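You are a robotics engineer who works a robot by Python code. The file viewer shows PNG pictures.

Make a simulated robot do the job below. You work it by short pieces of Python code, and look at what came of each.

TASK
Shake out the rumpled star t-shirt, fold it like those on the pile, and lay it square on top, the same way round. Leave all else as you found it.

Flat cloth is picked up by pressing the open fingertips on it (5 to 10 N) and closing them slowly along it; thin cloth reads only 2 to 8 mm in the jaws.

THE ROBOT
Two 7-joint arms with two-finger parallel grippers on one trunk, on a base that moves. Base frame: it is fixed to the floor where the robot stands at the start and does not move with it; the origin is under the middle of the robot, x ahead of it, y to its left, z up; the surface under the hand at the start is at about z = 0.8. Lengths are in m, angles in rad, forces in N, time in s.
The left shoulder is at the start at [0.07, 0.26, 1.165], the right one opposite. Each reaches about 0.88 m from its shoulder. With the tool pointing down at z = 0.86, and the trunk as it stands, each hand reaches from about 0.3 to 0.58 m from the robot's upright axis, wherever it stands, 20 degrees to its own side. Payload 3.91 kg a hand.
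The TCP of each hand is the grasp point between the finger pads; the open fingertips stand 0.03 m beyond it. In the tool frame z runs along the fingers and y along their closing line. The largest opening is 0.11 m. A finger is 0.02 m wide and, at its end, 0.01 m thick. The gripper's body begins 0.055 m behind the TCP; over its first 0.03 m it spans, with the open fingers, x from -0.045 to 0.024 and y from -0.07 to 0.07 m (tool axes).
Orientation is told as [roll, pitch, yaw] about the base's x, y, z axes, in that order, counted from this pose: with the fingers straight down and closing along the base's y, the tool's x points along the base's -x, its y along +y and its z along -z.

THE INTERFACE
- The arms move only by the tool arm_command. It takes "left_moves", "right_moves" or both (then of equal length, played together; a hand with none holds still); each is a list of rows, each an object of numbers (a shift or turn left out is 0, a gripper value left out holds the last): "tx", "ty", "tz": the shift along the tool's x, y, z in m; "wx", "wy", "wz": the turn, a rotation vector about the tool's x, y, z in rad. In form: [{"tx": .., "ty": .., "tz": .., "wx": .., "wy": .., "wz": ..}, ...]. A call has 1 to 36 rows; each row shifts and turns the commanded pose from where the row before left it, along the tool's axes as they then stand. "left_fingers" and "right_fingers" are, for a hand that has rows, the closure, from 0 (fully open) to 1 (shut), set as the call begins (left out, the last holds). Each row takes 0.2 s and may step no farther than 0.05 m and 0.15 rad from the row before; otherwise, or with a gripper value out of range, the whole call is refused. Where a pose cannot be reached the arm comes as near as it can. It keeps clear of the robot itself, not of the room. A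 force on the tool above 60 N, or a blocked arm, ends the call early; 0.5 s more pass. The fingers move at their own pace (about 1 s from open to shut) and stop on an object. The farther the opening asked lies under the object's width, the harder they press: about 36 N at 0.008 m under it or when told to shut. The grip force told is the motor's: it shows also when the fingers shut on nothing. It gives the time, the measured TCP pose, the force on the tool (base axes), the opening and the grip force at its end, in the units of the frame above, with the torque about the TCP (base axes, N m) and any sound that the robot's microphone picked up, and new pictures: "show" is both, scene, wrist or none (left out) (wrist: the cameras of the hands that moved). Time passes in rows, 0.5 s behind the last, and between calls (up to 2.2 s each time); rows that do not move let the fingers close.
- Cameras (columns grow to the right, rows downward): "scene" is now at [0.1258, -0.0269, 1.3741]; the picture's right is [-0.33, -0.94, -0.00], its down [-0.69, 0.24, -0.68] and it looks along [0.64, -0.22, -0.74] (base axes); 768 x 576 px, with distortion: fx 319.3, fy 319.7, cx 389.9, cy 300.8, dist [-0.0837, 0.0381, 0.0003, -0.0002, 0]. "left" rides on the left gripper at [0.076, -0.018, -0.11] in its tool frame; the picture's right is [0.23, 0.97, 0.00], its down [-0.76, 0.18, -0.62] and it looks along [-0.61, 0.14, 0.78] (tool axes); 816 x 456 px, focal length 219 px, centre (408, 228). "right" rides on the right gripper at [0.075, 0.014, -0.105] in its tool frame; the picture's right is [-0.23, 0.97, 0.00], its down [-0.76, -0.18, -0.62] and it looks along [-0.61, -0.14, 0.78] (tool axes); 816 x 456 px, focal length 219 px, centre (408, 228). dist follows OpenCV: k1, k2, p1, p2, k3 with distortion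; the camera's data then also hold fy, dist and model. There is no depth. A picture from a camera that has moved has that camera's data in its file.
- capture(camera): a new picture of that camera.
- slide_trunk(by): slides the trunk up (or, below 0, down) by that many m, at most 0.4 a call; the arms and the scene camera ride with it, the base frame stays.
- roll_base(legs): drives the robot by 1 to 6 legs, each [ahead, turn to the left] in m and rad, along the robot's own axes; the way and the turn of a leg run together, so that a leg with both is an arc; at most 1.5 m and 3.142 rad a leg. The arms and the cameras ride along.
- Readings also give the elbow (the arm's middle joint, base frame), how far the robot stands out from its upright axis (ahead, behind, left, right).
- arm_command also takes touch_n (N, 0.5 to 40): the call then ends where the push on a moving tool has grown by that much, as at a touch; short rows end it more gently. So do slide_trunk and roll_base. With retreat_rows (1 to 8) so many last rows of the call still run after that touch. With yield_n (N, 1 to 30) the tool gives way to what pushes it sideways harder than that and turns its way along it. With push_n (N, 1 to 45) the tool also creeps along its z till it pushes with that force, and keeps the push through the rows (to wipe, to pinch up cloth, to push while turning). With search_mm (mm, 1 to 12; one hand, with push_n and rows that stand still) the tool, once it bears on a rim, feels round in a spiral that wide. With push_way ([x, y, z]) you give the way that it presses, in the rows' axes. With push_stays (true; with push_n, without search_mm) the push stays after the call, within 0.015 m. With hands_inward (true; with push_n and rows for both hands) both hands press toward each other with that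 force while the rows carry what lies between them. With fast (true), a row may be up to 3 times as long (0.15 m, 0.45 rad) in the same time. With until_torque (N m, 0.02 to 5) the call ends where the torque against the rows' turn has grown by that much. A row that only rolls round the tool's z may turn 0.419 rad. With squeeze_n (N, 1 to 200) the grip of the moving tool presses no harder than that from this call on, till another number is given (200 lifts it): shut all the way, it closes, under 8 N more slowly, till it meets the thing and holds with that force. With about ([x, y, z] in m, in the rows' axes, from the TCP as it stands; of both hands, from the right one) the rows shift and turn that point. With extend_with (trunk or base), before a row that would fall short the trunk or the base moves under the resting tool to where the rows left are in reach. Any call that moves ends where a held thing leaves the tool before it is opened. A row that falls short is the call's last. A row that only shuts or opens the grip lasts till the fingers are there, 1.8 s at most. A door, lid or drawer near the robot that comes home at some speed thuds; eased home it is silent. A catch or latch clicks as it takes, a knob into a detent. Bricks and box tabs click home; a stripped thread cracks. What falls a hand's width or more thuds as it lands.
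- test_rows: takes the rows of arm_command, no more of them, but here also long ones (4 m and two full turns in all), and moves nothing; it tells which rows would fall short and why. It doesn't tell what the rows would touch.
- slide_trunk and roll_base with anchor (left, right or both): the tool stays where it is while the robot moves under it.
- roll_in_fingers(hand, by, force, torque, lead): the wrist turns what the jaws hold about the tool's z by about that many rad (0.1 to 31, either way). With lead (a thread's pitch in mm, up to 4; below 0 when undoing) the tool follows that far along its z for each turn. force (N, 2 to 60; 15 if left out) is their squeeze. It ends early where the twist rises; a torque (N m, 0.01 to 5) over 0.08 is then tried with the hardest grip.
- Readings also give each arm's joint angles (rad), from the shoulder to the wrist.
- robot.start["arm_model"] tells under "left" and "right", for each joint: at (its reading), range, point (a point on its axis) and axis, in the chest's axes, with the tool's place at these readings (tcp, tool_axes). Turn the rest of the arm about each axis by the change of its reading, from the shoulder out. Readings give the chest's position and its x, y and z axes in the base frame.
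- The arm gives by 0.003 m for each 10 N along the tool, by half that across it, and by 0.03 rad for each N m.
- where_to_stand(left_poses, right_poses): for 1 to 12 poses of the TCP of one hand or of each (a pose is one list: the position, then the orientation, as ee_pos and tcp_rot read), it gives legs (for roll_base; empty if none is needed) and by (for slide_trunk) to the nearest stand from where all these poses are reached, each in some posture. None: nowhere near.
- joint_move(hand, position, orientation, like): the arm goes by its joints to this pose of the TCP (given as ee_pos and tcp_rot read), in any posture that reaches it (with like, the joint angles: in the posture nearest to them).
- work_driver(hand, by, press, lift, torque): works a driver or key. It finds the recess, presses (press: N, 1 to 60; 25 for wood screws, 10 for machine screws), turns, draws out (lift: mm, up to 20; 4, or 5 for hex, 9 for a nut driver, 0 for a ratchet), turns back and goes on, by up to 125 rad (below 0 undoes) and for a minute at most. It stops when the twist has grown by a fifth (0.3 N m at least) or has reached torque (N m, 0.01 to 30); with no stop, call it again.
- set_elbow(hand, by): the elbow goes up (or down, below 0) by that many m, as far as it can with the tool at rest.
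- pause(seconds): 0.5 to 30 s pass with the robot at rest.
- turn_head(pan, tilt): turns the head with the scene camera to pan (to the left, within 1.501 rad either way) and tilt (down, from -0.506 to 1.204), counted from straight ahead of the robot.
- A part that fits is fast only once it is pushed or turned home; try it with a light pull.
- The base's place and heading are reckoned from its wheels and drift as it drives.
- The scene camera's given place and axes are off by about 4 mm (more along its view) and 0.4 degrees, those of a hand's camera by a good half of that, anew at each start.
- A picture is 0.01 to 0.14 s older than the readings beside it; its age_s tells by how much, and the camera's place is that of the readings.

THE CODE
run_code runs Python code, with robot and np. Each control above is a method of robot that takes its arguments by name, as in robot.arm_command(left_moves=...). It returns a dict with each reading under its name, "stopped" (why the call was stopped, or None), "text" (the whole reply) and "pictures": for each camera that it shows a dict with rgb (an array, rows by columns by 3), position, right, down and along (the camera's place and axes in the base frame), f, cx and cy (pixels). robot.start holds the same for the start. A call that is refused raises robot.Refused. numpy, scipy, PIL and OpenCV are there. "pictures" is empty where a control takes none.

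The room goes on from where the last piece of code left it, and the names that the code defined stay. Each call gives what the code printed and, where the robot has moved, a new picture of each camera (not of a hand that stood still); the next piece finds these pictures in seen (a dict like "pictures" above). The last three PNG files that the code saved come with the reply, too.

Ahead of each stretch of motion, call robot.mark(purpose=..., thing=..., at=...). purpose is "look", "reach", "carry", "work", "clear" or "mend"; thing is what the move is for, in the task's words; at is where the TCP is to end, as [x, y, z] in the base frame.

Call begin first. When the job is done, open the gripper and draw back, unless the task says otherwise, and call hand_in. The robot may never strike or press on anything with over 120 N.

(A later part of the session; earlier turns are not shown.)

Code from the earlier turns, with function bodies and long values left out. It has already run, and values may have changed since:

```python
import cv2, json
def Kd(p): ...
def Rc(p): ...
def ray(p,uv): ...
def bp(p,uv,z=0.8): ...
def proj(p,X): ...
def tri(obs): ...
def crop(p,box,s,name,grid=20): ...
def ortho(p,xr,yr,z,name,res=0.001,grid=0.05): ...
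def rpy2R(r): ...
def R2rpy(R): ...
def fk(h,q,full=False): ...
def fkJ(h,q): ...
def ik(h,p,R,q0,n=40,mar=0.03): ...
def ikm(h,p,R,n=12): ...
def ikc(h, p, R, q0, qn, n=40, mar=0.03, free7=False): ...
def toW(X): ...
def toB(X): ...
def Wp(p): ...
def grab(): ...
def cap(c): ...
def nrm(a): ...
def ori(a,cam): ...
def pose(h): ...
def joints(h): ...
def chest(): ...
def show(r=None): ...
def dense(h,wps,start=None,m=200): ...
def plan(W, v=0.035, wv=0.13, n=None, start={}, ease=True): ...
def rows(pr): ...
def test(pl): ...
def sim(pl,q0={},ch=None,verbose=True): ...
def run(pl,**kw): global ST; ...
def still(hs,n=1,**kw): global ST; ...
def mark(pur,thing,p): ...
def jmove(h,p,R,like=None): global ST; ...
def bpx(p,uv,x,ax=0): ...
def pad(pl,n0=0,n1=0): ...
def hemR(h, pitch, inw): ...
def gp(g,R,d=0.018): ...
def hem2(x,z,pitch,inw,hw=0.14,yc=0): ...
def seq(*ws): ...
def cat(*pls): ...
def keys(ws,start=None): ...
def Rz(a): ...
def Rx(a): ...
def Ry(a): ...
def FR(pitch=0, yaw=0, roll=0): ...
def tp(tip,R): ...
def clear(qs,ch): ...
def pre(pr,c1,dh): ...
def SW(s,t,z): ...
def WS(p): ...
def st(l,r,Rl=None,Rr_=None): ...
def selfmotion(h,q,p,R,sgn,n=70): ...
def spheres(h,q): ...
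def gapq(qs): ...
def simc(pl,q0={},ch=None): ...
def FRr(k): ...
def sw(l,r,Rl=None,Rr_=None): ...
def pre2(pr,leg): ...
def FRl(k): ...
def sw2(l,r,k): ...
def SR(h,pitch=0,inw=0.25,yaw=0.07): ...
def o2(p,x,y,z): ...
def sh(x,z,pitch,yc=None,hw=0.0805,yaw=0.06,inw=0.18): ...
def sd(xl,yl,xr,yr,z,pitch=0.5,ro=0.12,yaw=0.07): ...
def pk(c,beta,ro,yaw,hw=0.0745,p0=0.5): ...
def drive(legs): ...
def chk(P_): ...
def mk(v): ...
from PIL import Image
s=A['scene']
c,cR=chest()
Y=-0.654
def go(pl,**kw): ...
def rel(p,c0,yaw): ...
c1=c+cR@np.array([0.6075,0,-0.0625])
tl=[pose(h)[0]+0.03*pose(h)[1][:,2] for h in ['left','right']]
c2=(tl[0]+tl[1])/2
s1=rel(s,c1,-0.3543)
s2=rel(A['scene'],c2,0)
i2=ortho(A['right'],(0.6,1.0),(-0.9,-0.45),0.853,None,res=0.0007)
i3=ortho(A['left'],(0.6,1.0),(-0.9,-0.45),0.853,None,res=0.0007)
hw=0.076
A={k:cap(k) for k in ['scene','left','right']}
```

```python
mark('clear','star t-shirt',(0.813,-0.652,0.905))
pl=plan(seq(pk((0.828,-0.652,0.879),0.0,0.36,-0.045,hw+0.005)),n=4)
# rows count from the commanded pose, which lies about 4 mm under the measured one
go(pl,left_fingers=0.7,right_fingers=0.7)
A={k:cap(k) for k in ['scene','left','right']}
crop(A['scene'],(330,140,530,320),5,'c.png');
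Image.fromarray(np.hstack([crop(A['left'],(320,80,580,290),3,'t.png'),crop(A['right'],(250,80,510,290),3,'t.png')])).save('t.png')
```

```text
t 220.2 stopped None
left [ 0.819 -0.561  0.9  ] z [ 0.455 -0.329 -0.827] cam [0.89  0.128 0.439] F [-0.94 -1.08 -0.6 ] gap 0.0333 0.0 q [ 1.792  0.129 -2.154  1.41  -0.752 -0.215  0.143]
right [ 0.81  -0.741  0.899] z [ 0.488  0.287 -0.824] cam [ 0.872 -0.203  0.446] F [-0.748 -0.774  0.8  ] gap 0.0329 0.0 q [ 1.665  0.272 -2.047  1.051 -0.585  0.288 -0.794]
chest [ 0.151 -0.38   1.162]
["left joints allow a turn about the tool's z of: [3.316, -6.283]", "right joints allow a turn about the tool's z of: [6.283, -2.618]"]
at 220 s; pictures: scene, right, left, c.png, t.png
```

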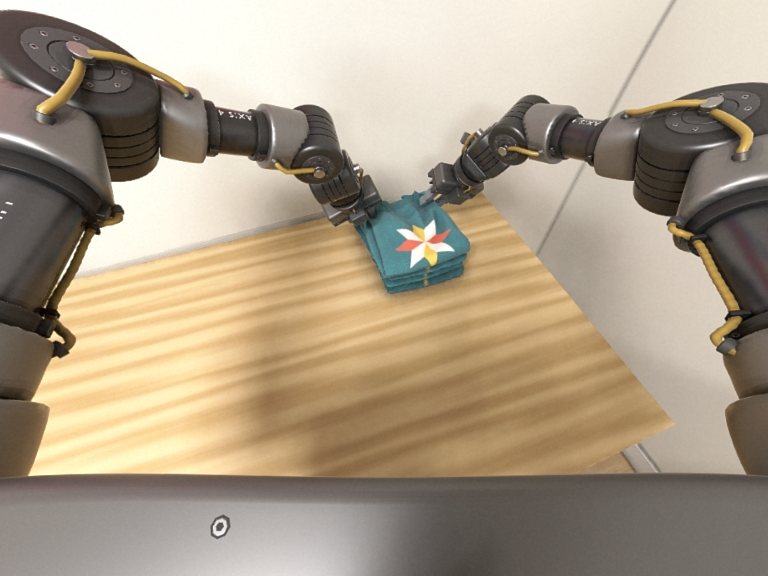

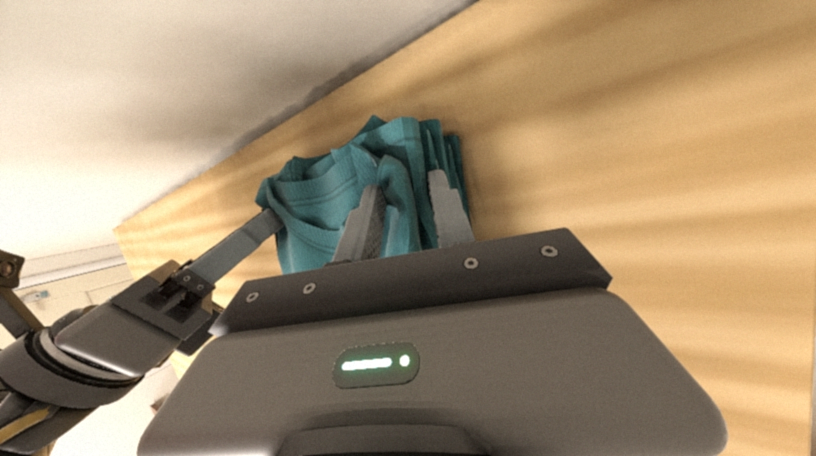

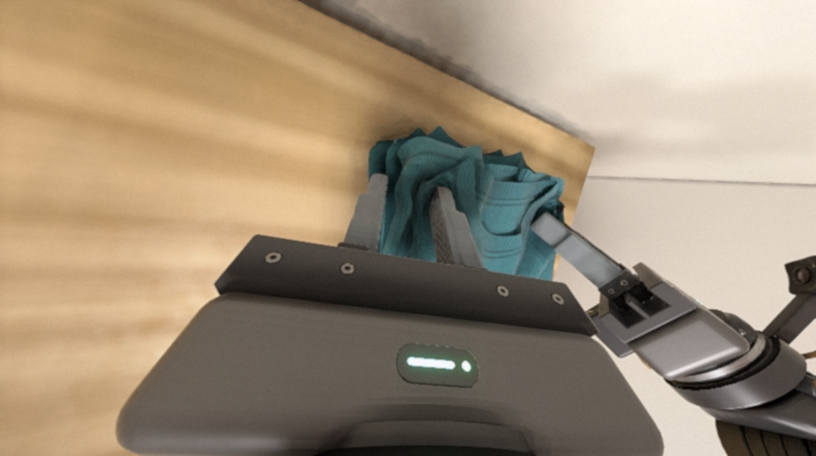

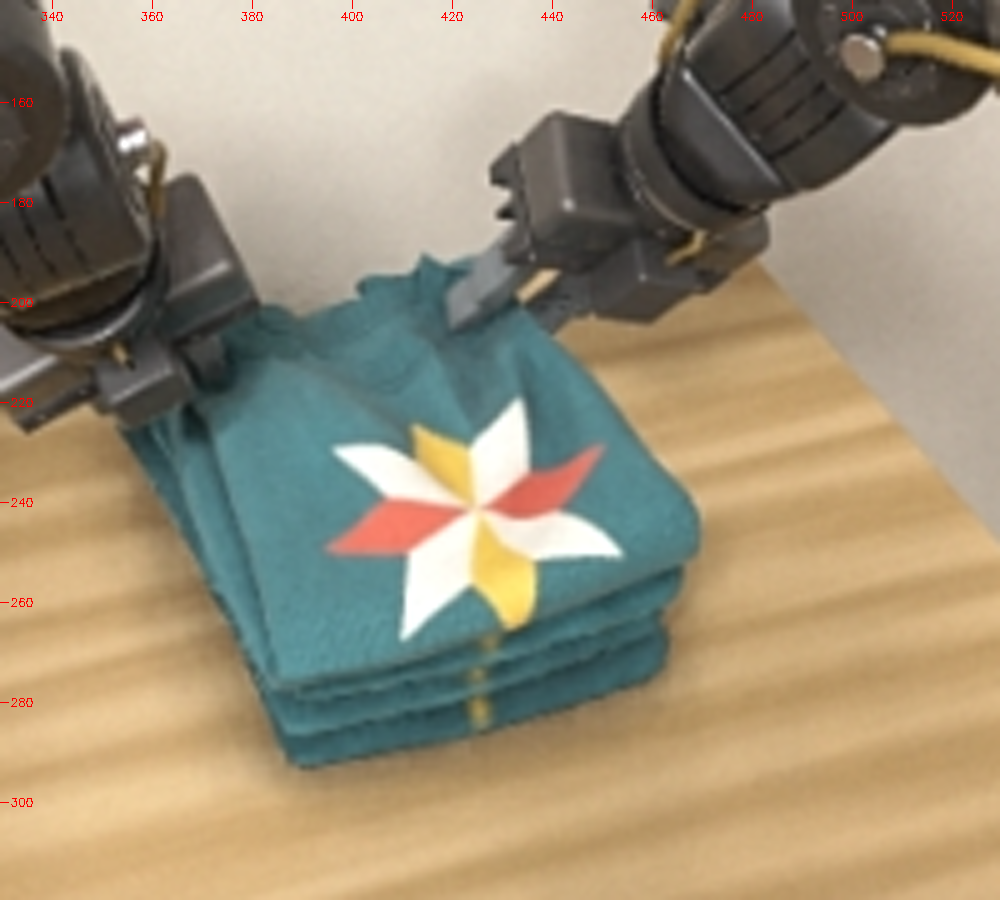

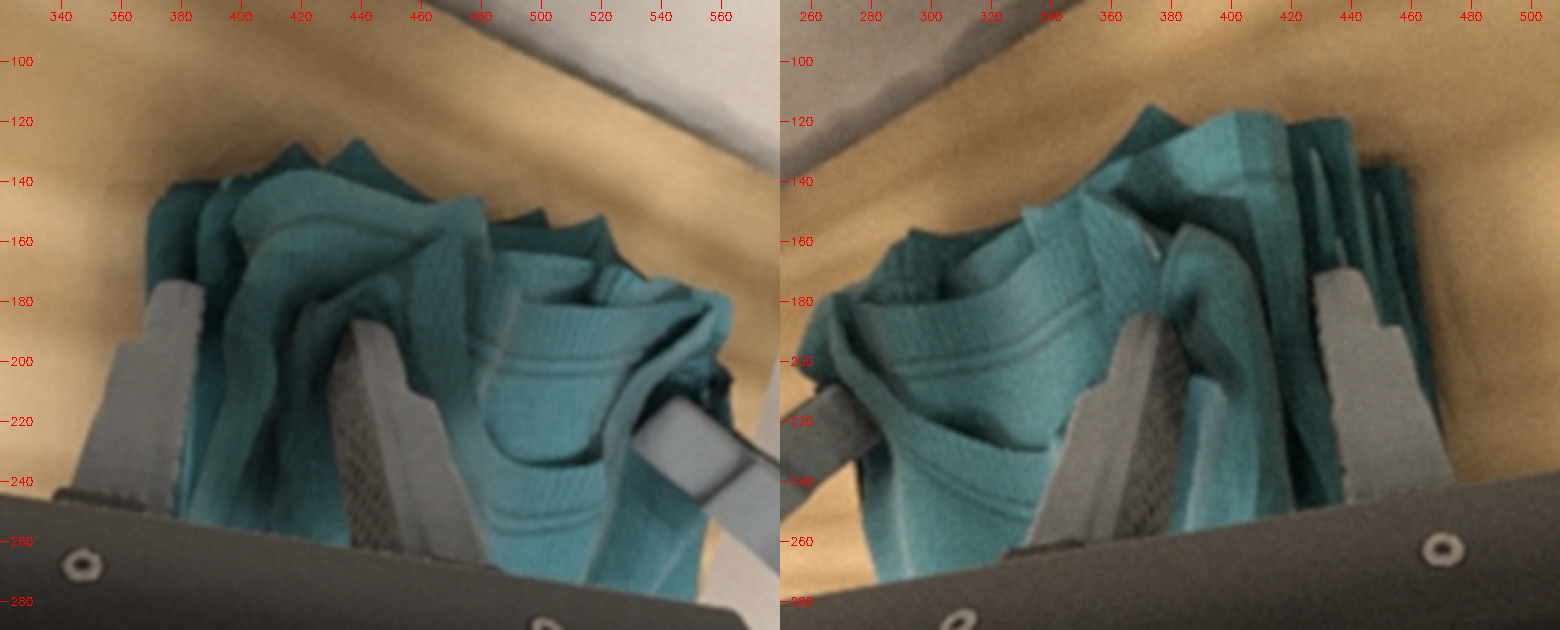

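```python
mark('work','star t-shirt',(0.813,-0.652,0.90))
go(plan(seq(pk((0.829,-0.652,0.8735),0.0,0.33,-0.045,0.105)),n=5))
A={k:cap(k) for k in ['scene','left','right']}
crop(A['scene'],(330,140,530,320),5,'c.png');
Image.fromarray(np.hstack([crop(A['left'],(340,80,600,290),3,'t.png'),crop(A['right'],(230,80,490,290),3,'t.png')])).save('t.png')
```

```text
t 221.5 stopped None
left [ 0.819 -0.538  0.898] z [ 0.47  -0.309 -0.827] cam [0.882 0.117 0.457] F [-0.849 -1.039 -0.3  ] gap 0.0333 0.0 q [ 1.803  0.171 -2.166  1.477 -0.763 -0.253  0.138]
right [ 0.81  -0.765  0.899] z [ 0.49   0.262 -0.831] cam [ 0.87  -0.198  0.451] F [-0.538 -0.022  0.7  ] gap 0.0329 0.4 q [ 1.67   0.283 -2.066  1.016 -0.592  0.311 -0.826]
chest [ 0.151 -0.38   1.162]
["left joints allow a turn about the tool's z of: [3.316, -3.491]", "right joints allow a turn about the tool's z of: [6.283, -2.443]"]
at 222 s; pictures: scene, right, left, c.png, t.png
```

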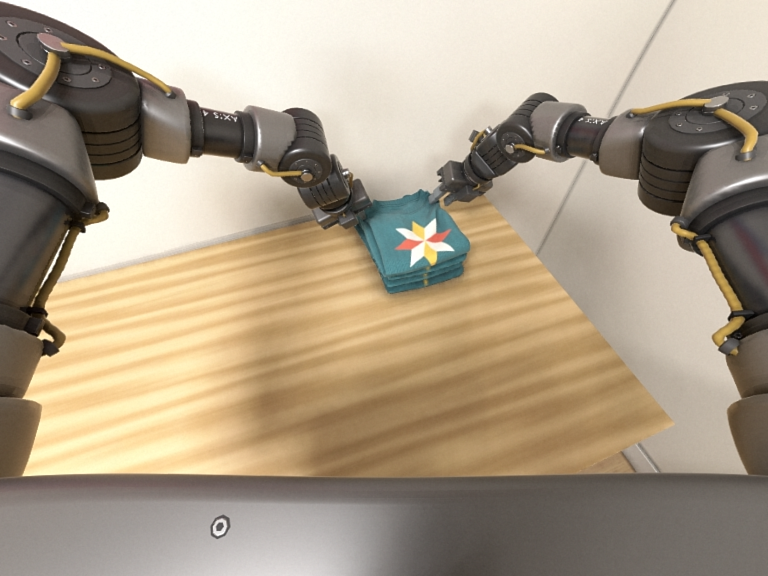

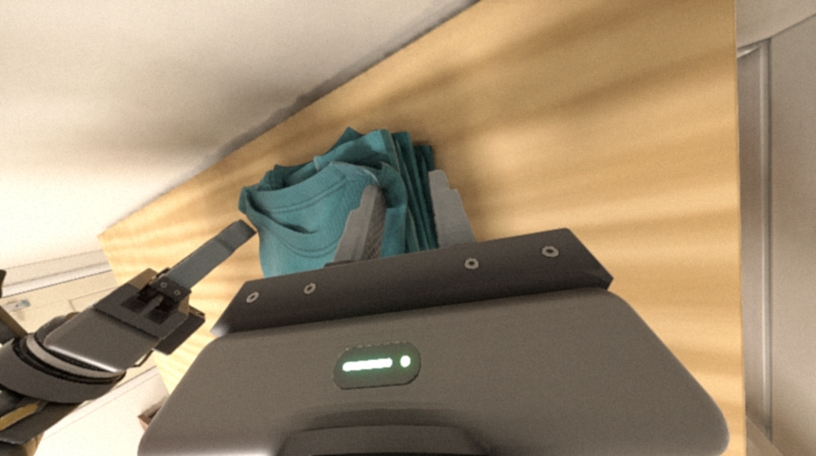

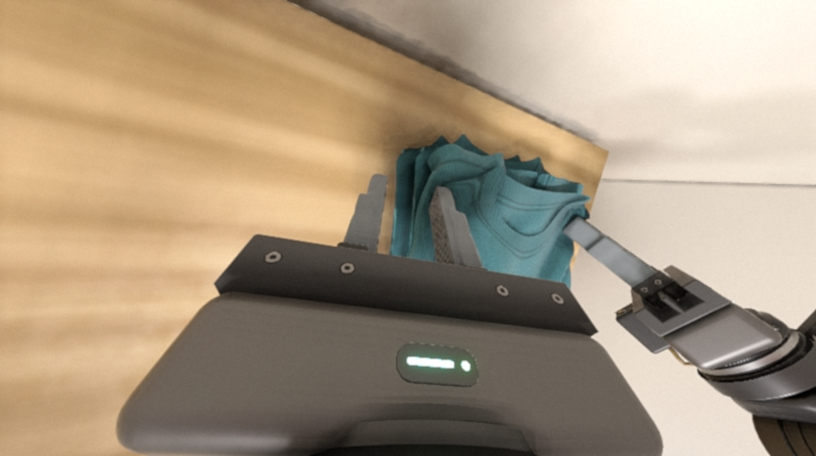

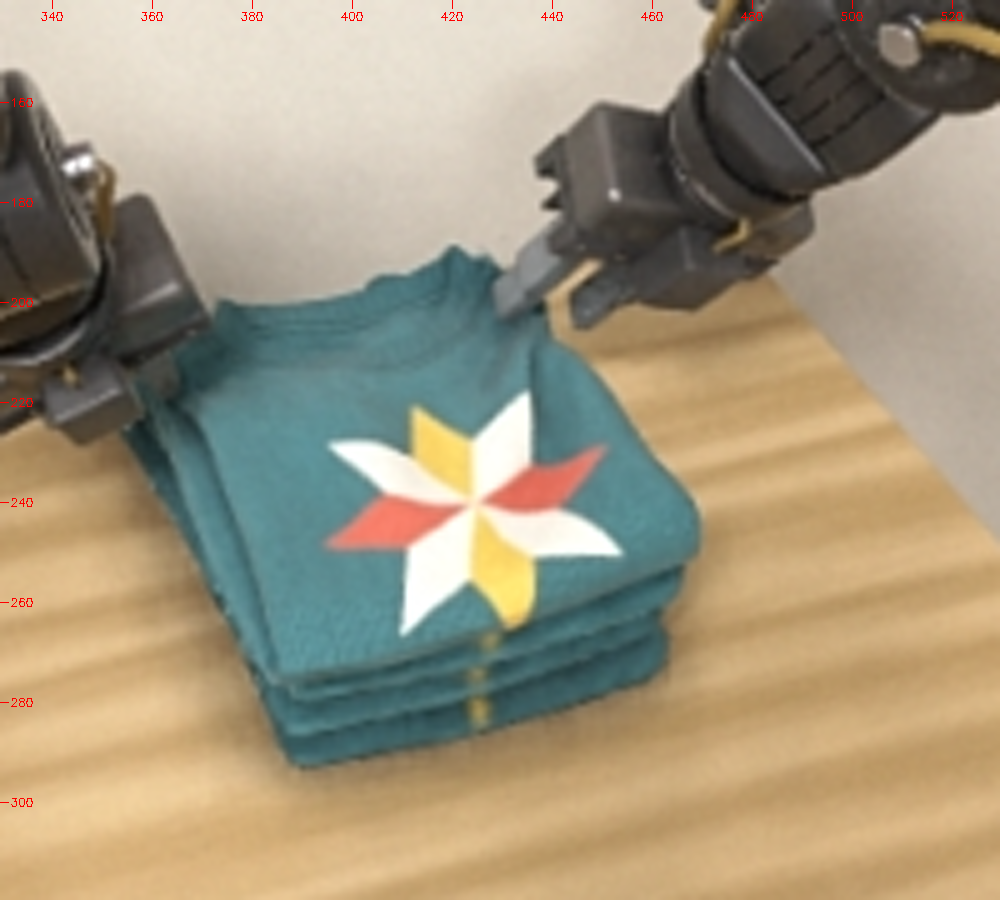

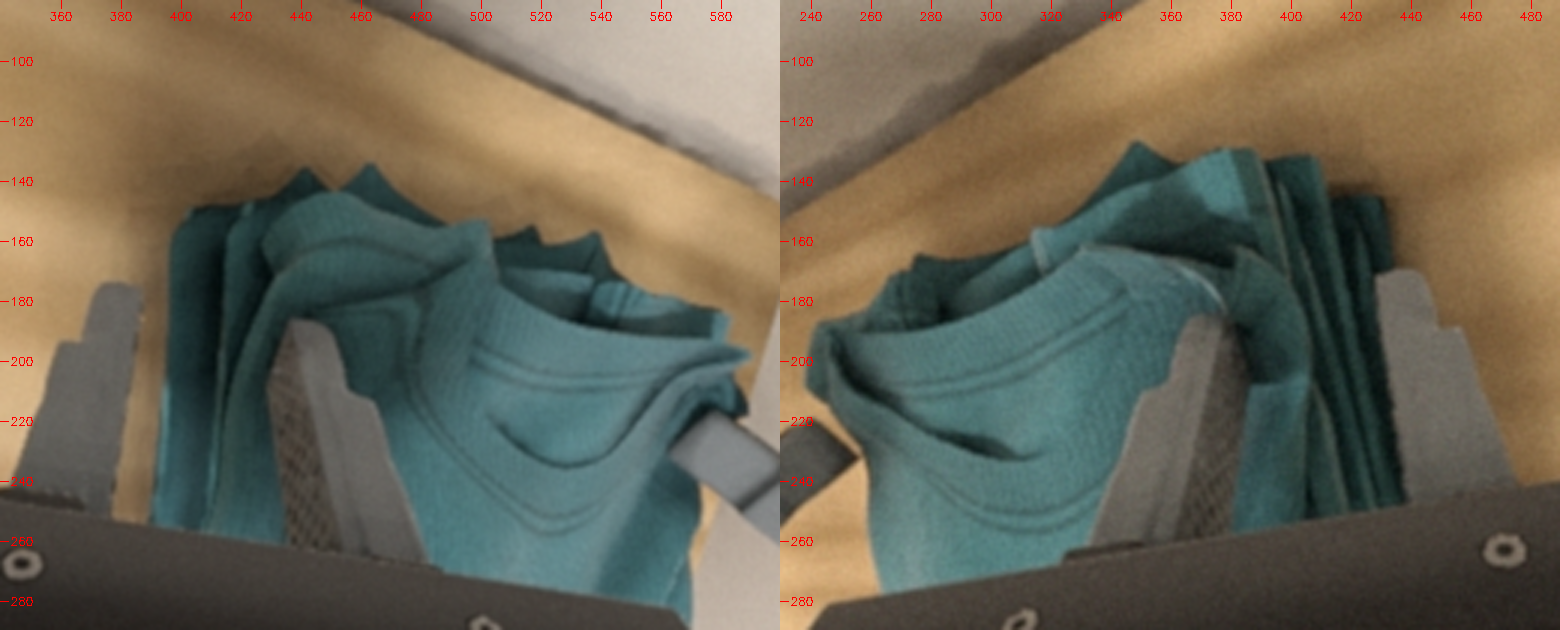

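```python
mark('clear','star t-shirt',(0.66,-0.652,1.02))
pl=plan(seq(pk((0.826,-0.652,0.915),0.0,0.33,-0.045,0.118),pk((0.77,-0.652,0.97),0.03,0.33,-0.06,0.135),pk((0.68,-0.652,0.995),0.08,0.33,-0.1,0.14)),v=0.03)
simc(pl)
go(pl)
A={k:cap(k) for k in ['scene','left','right']}
crop(A['scene'],(330,140,530,320),5,'c.png');
Image.fromarray(np.hstack([ortho(A[k],(0.58,0.95),(-0.82,-0.48),0.875,None,res=0.0007) for k in ['left','scene','right']])).save('a.png')
```

```text
err 0.0 gap [0.12 0.13 0.14 0.16 0.17 0.18 0.18 0.18 0.19 0.19]
t 223.9 stopped None
left [ 0.679 -0.503  1.02 ] z [ 0.514 -0.337 -0.789] cam [0.849 0.073 0.523] F [-0.84  -0.815 -0.3  ] gap 0.0333 0.0 q [ 2.145  0.183 -2.039  2.112 -1.047 -0.347  0.646]
right [ 0.648 -0.798  1.019] z [ 0.571  0.223 -0.79 ] cam [ 0.818 -0.233  0.525] F [-0.598 -0.378  0.3  ] gap 0.0329 0.0 q [ 1.991  0.777 -1.997  1.866 -0.745  0.003 -0.623]
chest [ 0.151 -0.38   1.162]
["left joints allow a turn about the tool's z of: [3.665, -2.269]", "right joints allow a turn about the tool's z of: [3.665, -2.443]"]
at 224 s; pictures: scene, right, left, c.png, a.png
```

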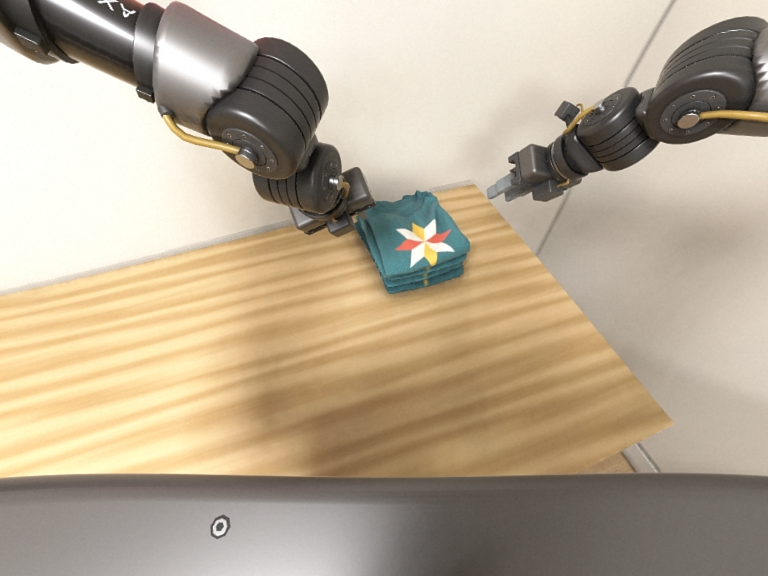

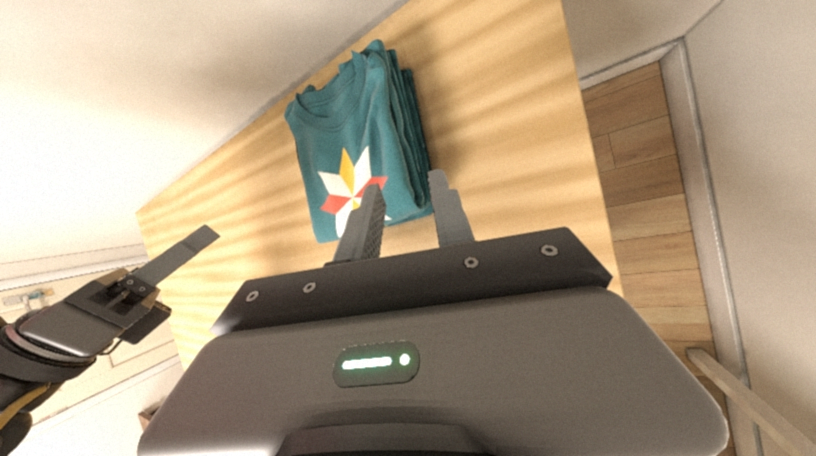

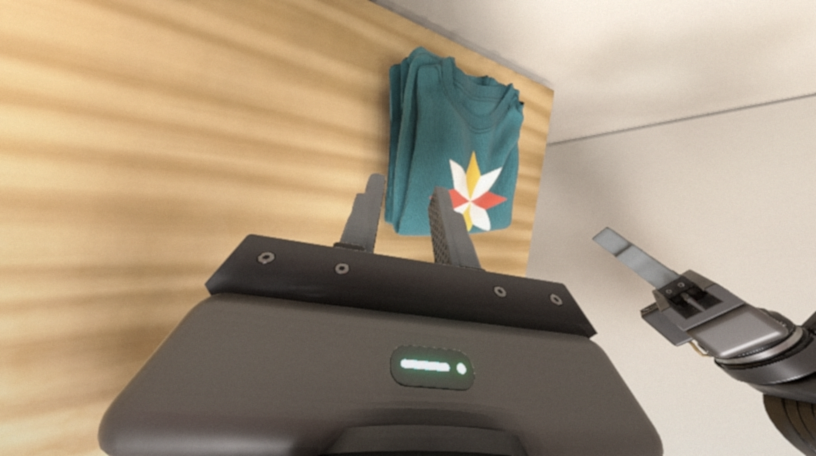

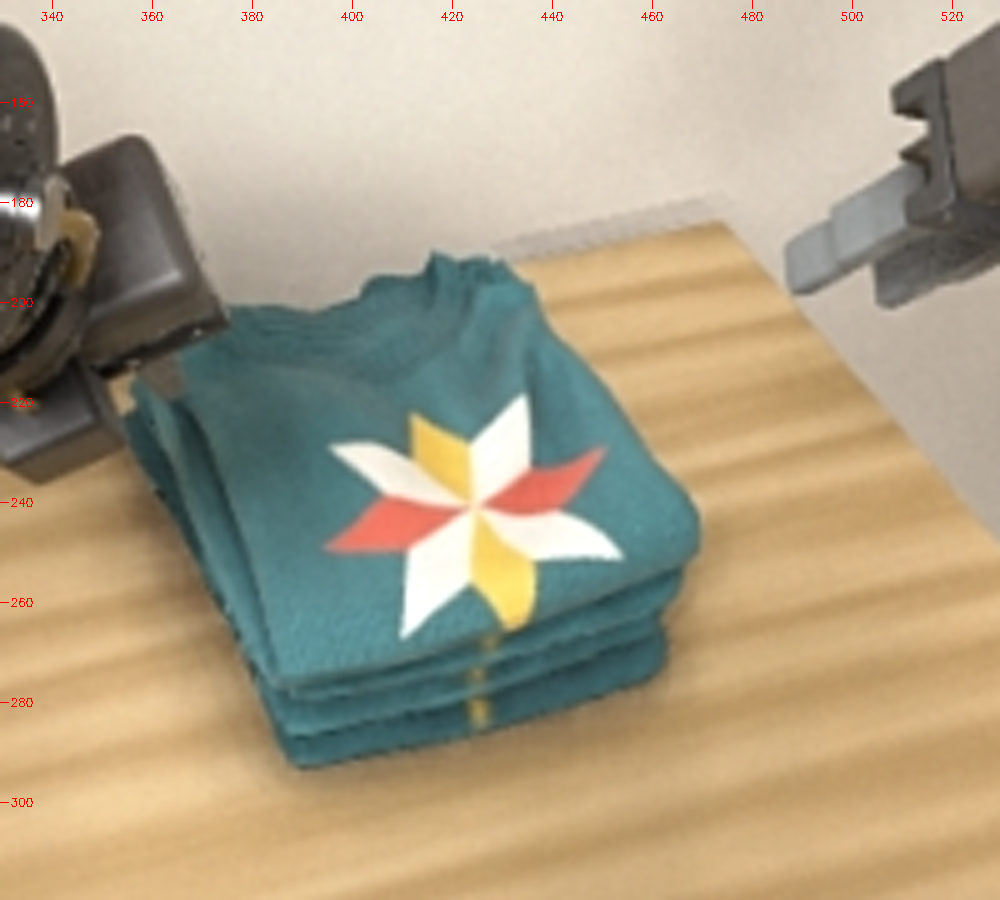

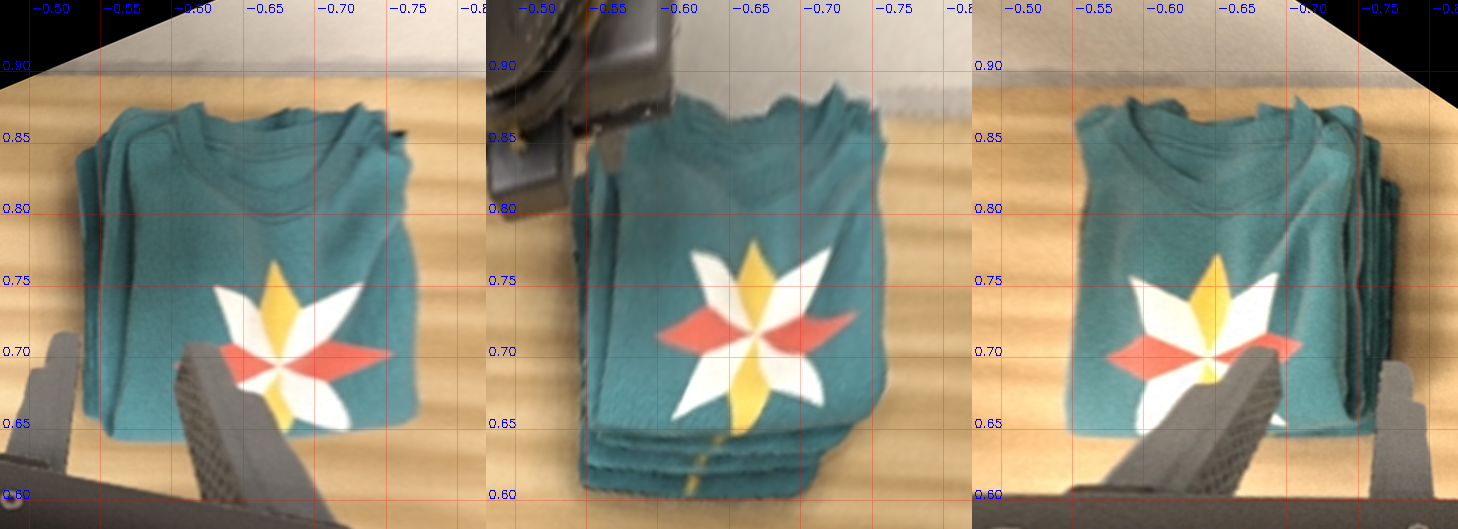

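```python
L=A['left'];R_=A['right'];S_=A['scene']
Image.fromarray(np.hstack([crop(L,(375,35,545,245),4.5,'t.png'),crop(R_,(275,35,445,245),4.5,'t.png')])).save('t.png')
def at(p,x,y,z=0.875): return proj(p,np.array([[x,y,z]]))[0]
def px(k,u,v):
    # pixel in the a.png mosaic -> image pixel
    i=['left','scene','right'].index(k);w=486
    return at(A[k],0.95-v*0.0007,-0.48-(u-i*w)*0.0007)
F={'centre':[(280,365),(756,335),(1208,357)],'top':[(274,260),(753,240),(1217,254)],'ul':[(214,286),(692,252),(1129,276)],'ur':[(363,283),(830,247),(1277,272)],'rr':[(394,354),(857,313),(1302,343)],'lr':[(349,428),(823,405),(1285,425)],'ll':[None,(657,336),(1105,357)],'collarR':[(358,104),(836,83),(1297,96)],'collarL':[(203,103),None,(1130,98)],'neck':[(280,216),(760,194),(1222,216)]}
for n,v in F.items():
    obs=[(A[k],px(k,*u)) for k,u in zip(['left','scene','right'],v) if u is not None]
    X,e=tri(obs);print(n,X,e)
```

```text
centre [ 0.696 -0.659  0.894] [array([ 0.4, -1.1]), array([0.4, 0.6]), array([-0.6,  0.5])]
top [ 0.766 -0.661  0.888] [array([ 0.3, -1.2]), array([0.5, 0.6]), array([-0.6,  0.4])]
ul [ 0.746 -0.614  0.899] [array([ 0.8, -1.3]), array([0.1, 0.7]), array([-0.3,  0.5])]
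ur [ 0.749 -0.707  0.9  ] [array([ 0.2, -1.7]), array([1. , 0.6]), array([-1. ,  0.9])]
rr [ 0.703 -0.724  0.902] [array([-0. , -1.5]), array([1.1, 0.5]), array([-1.2,  0.8])]
lr [ 0.653 -0.707  0.89 ] [array([-0.2, -0.1]), array([0.5, 0.2]), array([-0.7, -0.4])]
ll [ 0.697 -0.593  0.894] [array([0.2, 0.2]), array([-0.3, -0.2])]
collarR [ 0.869 -0.715  0.89 ] [array([ 0.9, -1.6]), array([0.4, 0.8]), array([-0.5,  0.5])]
collarL [ 0.865 -0.609  0.894] [array([-0. , -0.1]), array([0. , 0.1])]
neck [ 0.793 -0.664  0.89 ] [array([ 0.4, -0.3]), array([0.5, 1.3]), array([-1.7, -1.4])]
at 224 s; pictures: t.png
```

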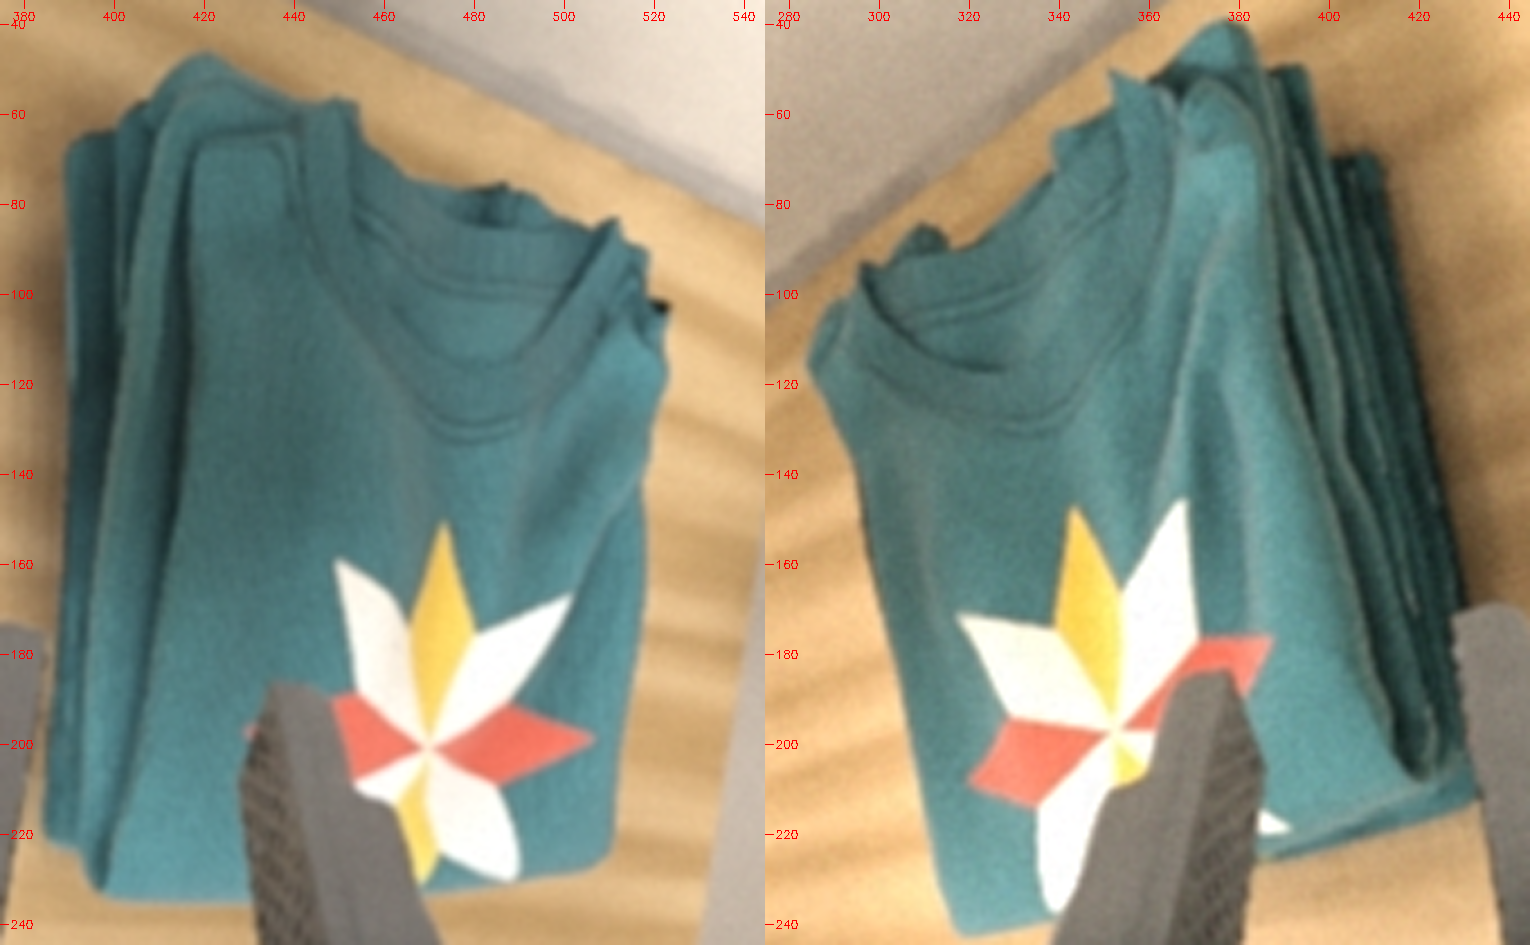

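```python
def tpx(k,u,v):
    return (375+u/4.5-.5,35+v/4.5-.5) if k=='left' else (275+(u-765)/4.5-.5,35+v/4.5-.5)
def cpx(u,v): return (330+u/5-.5,140+v/5-.5)
G={'nearL':[(L,tpx('left',105,895)),(R_,tpx('right',962,932)),(S_,cpx(277,675))],
'nearR top':[(L,tpx('left',605,862)),(R_,tpx('right',1395,770)),(S_,cpx(700,535))],
'hemL':[(L,tpx('left',205,55)),(R_,tpx('right',830,305))],
'hemR':[(L,tpx('left',645,250)),(R_,tpx('right',1235,22)),(S_,cpx(497,260))],
'shR':[(L,tpx('left',650,325)),(R_,tpx('right',1225,90))],
'pile farR':[(R_,tpx('right',1303,68)),(L,tpx('left',668,303))],
'pile nearL bottom':[(S_,cpx(297,765)),(L,tpx('left',48,840))],
}
for n,o_ in G.items():
    X,e=tri(o_);print(n,X,e)
# overlay the pile's measured outline on the rectified views
ims=[]
for k in ['left','right']:
    im=ortho(A[k],(0.6,0.93),(-0.81,-0.5),0.885,None,res=0.0005,grid=0)
    pts=np.array([[(-0.5-y)/0.0005,(0.93-x)/0.0005] for x,y in [(0.645,-0.556),(0.645,-0.752),(0.88,-0.752),(0.88,-0.556)]]).astype(np.int32)
    cv2.polylines(im,[pts],True,(255,0,0),1);ims.append(im)
Image.fromarray(np.hstack(ims)).save('a.png')
```

```text
nearL [ 0.647 -0.555  0.882] [array([-0.1, -2.1]), array([-1.3,  0.7]), array([1.1, 0.9])]
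nearR top [ 0.659 -0.746  0.89 ] [array([-1.9, -0.3]), array([0.6, 1.5]), array([ 0.5, -1.6])]
hemL [ 0.876 -0.571  0.875] [array([ 0.3, -1. ]), array([0.5, 0.7])]
hemR [ 0.873 -0.749  0.875] [array([1. , 0.1]), array([ 0.2, -0.6]), array([-0.6,  0.6])]
shR [ 0.847 -0.745  0.885] [array([ 1.2, -1.8]), array([1. , 2.7])]
pile farR [ 0.857 -0.763  0.872] [array([-1.1, -3. ]), array([-1.4,  2. ])]
pile nearL bottom [ 0.653 -0.562  0.816] [array([-0.3,  0.2]), array([ 0.5, -0. ])]
at 224 s; pictures: a.png
```

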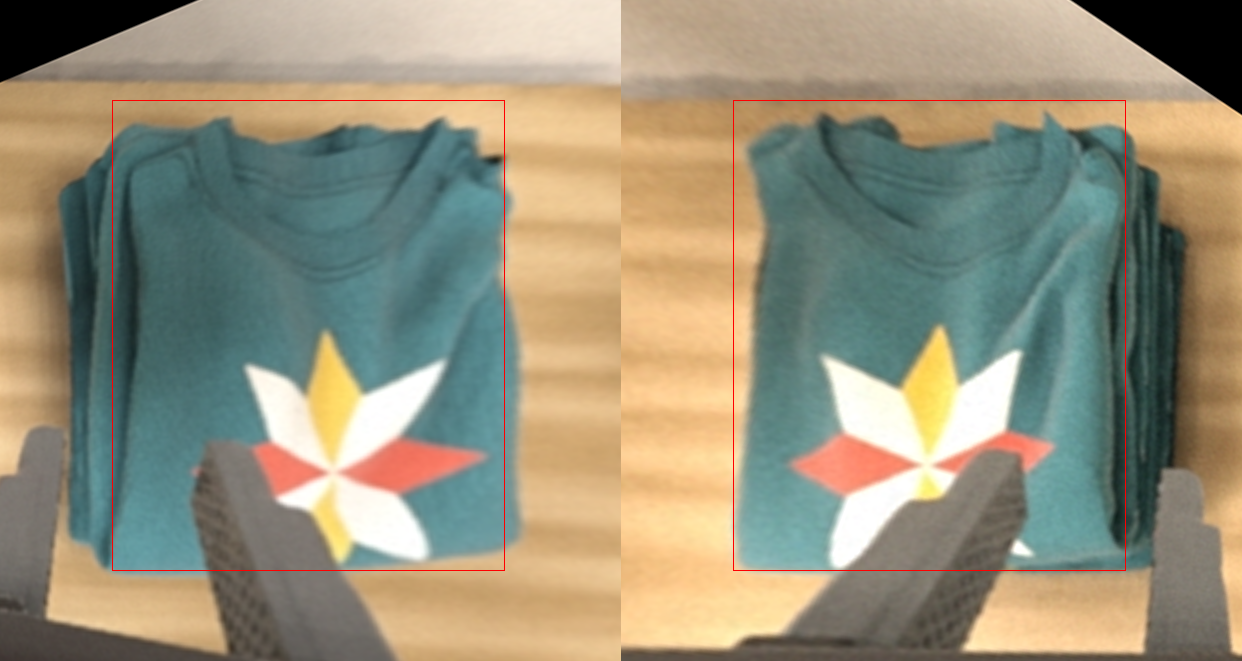

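```python
W_=pk((0.62,-0.58,1.02),0.08,0.3,-0.3,0.22)
pl=plan(seq(W_),v=0.035);simc(pl)
mark('clear','star t-shirt',(W_['left'][0]+W_['right'][0])/2)
go(pl,left_fingers=0,right_fingers=0)
A={k:cap(k) for k in ['scene','left','right']}
crop(A['scene'],(330,140,530,320),5,'c.png');
```

```text
err 0.0 gap [0.19 0.2  0.23 0.26 0.29 0.32 0.34]
t 225.8 stopped None
left [ 0.672 -0.358  1.044] z [ 0.441 -0.407 -0.8  ] cam [ 0.844 -0.114  0.524] F [-0.83  -0.592 -0.5  ] gap 0.11 0.1 q [ 2.255  0.686 -2.056  2.433 -0.991 -0.304  0.234]
right [ 0.537 -0.793  1.044] z [ 0.602  0.091 -0.793] cam [ 0.755 -0.389  0.529] F [-0.626 -1.048  0.9  ] gap 0.1098 0.1 q [ 2.182  0.934 -2.004  2.314 -0.951 -0.19  -0.197]
chest [ 0.151 -0.38   1.162]
["left joints allow a turn about the tool's z of: [3.142, -2.793]", "right joints allow a turn about the tool's z of: [3.142, -2.793]"]
at 226 s; pictures: scene, right, left, c.png
```

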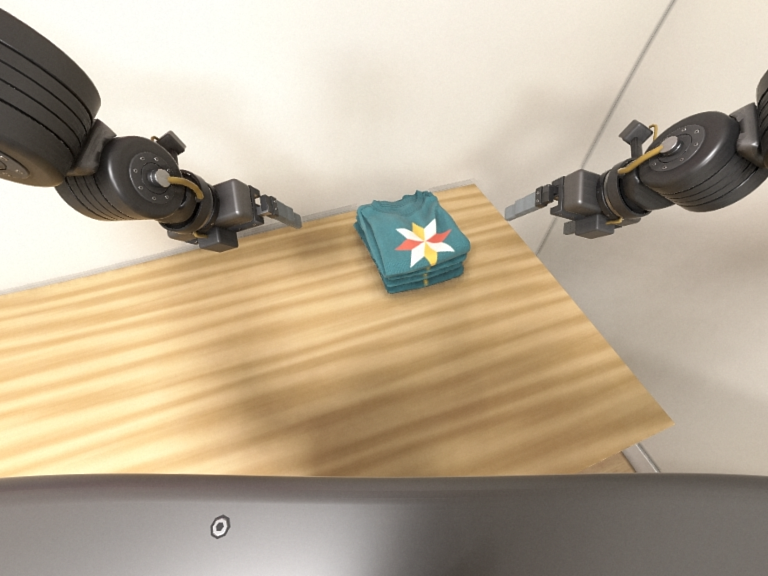

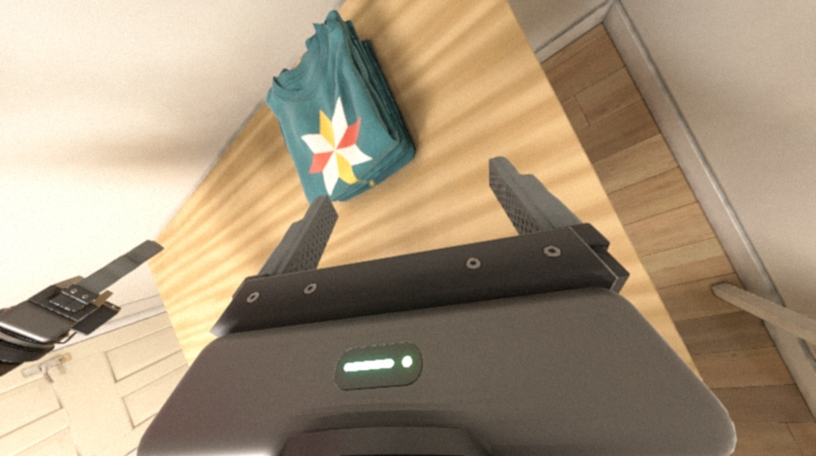

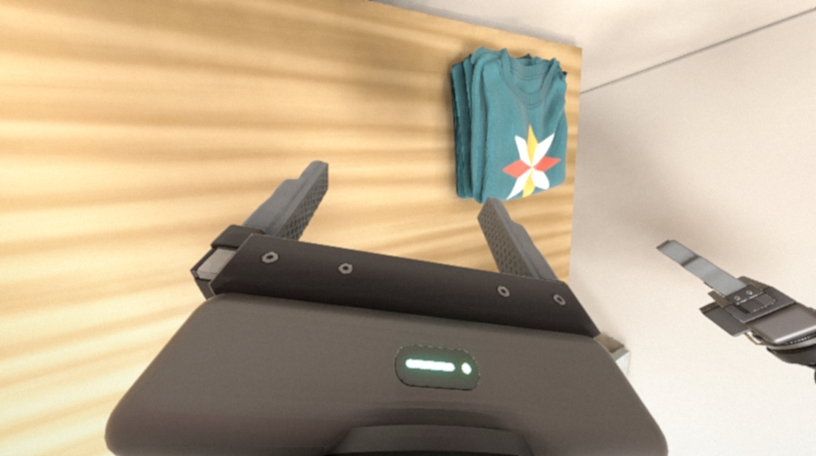

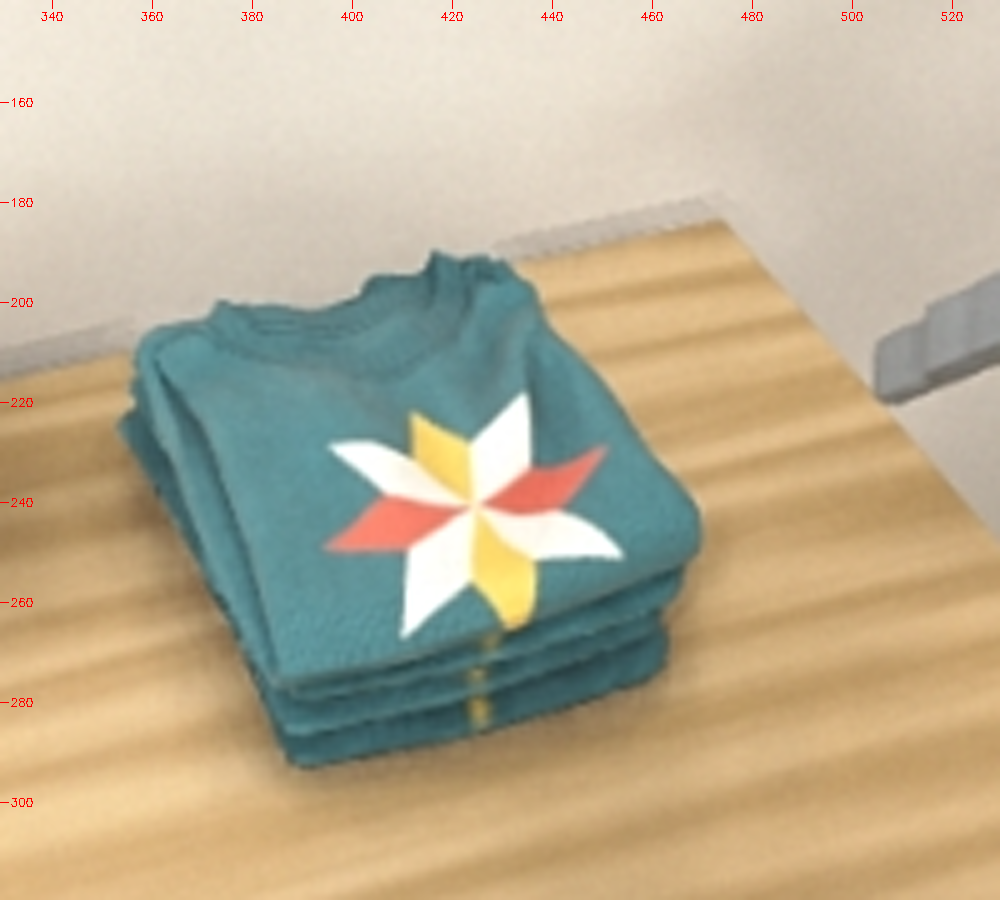

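Request:
hand_in()

```text
Handed in.
```

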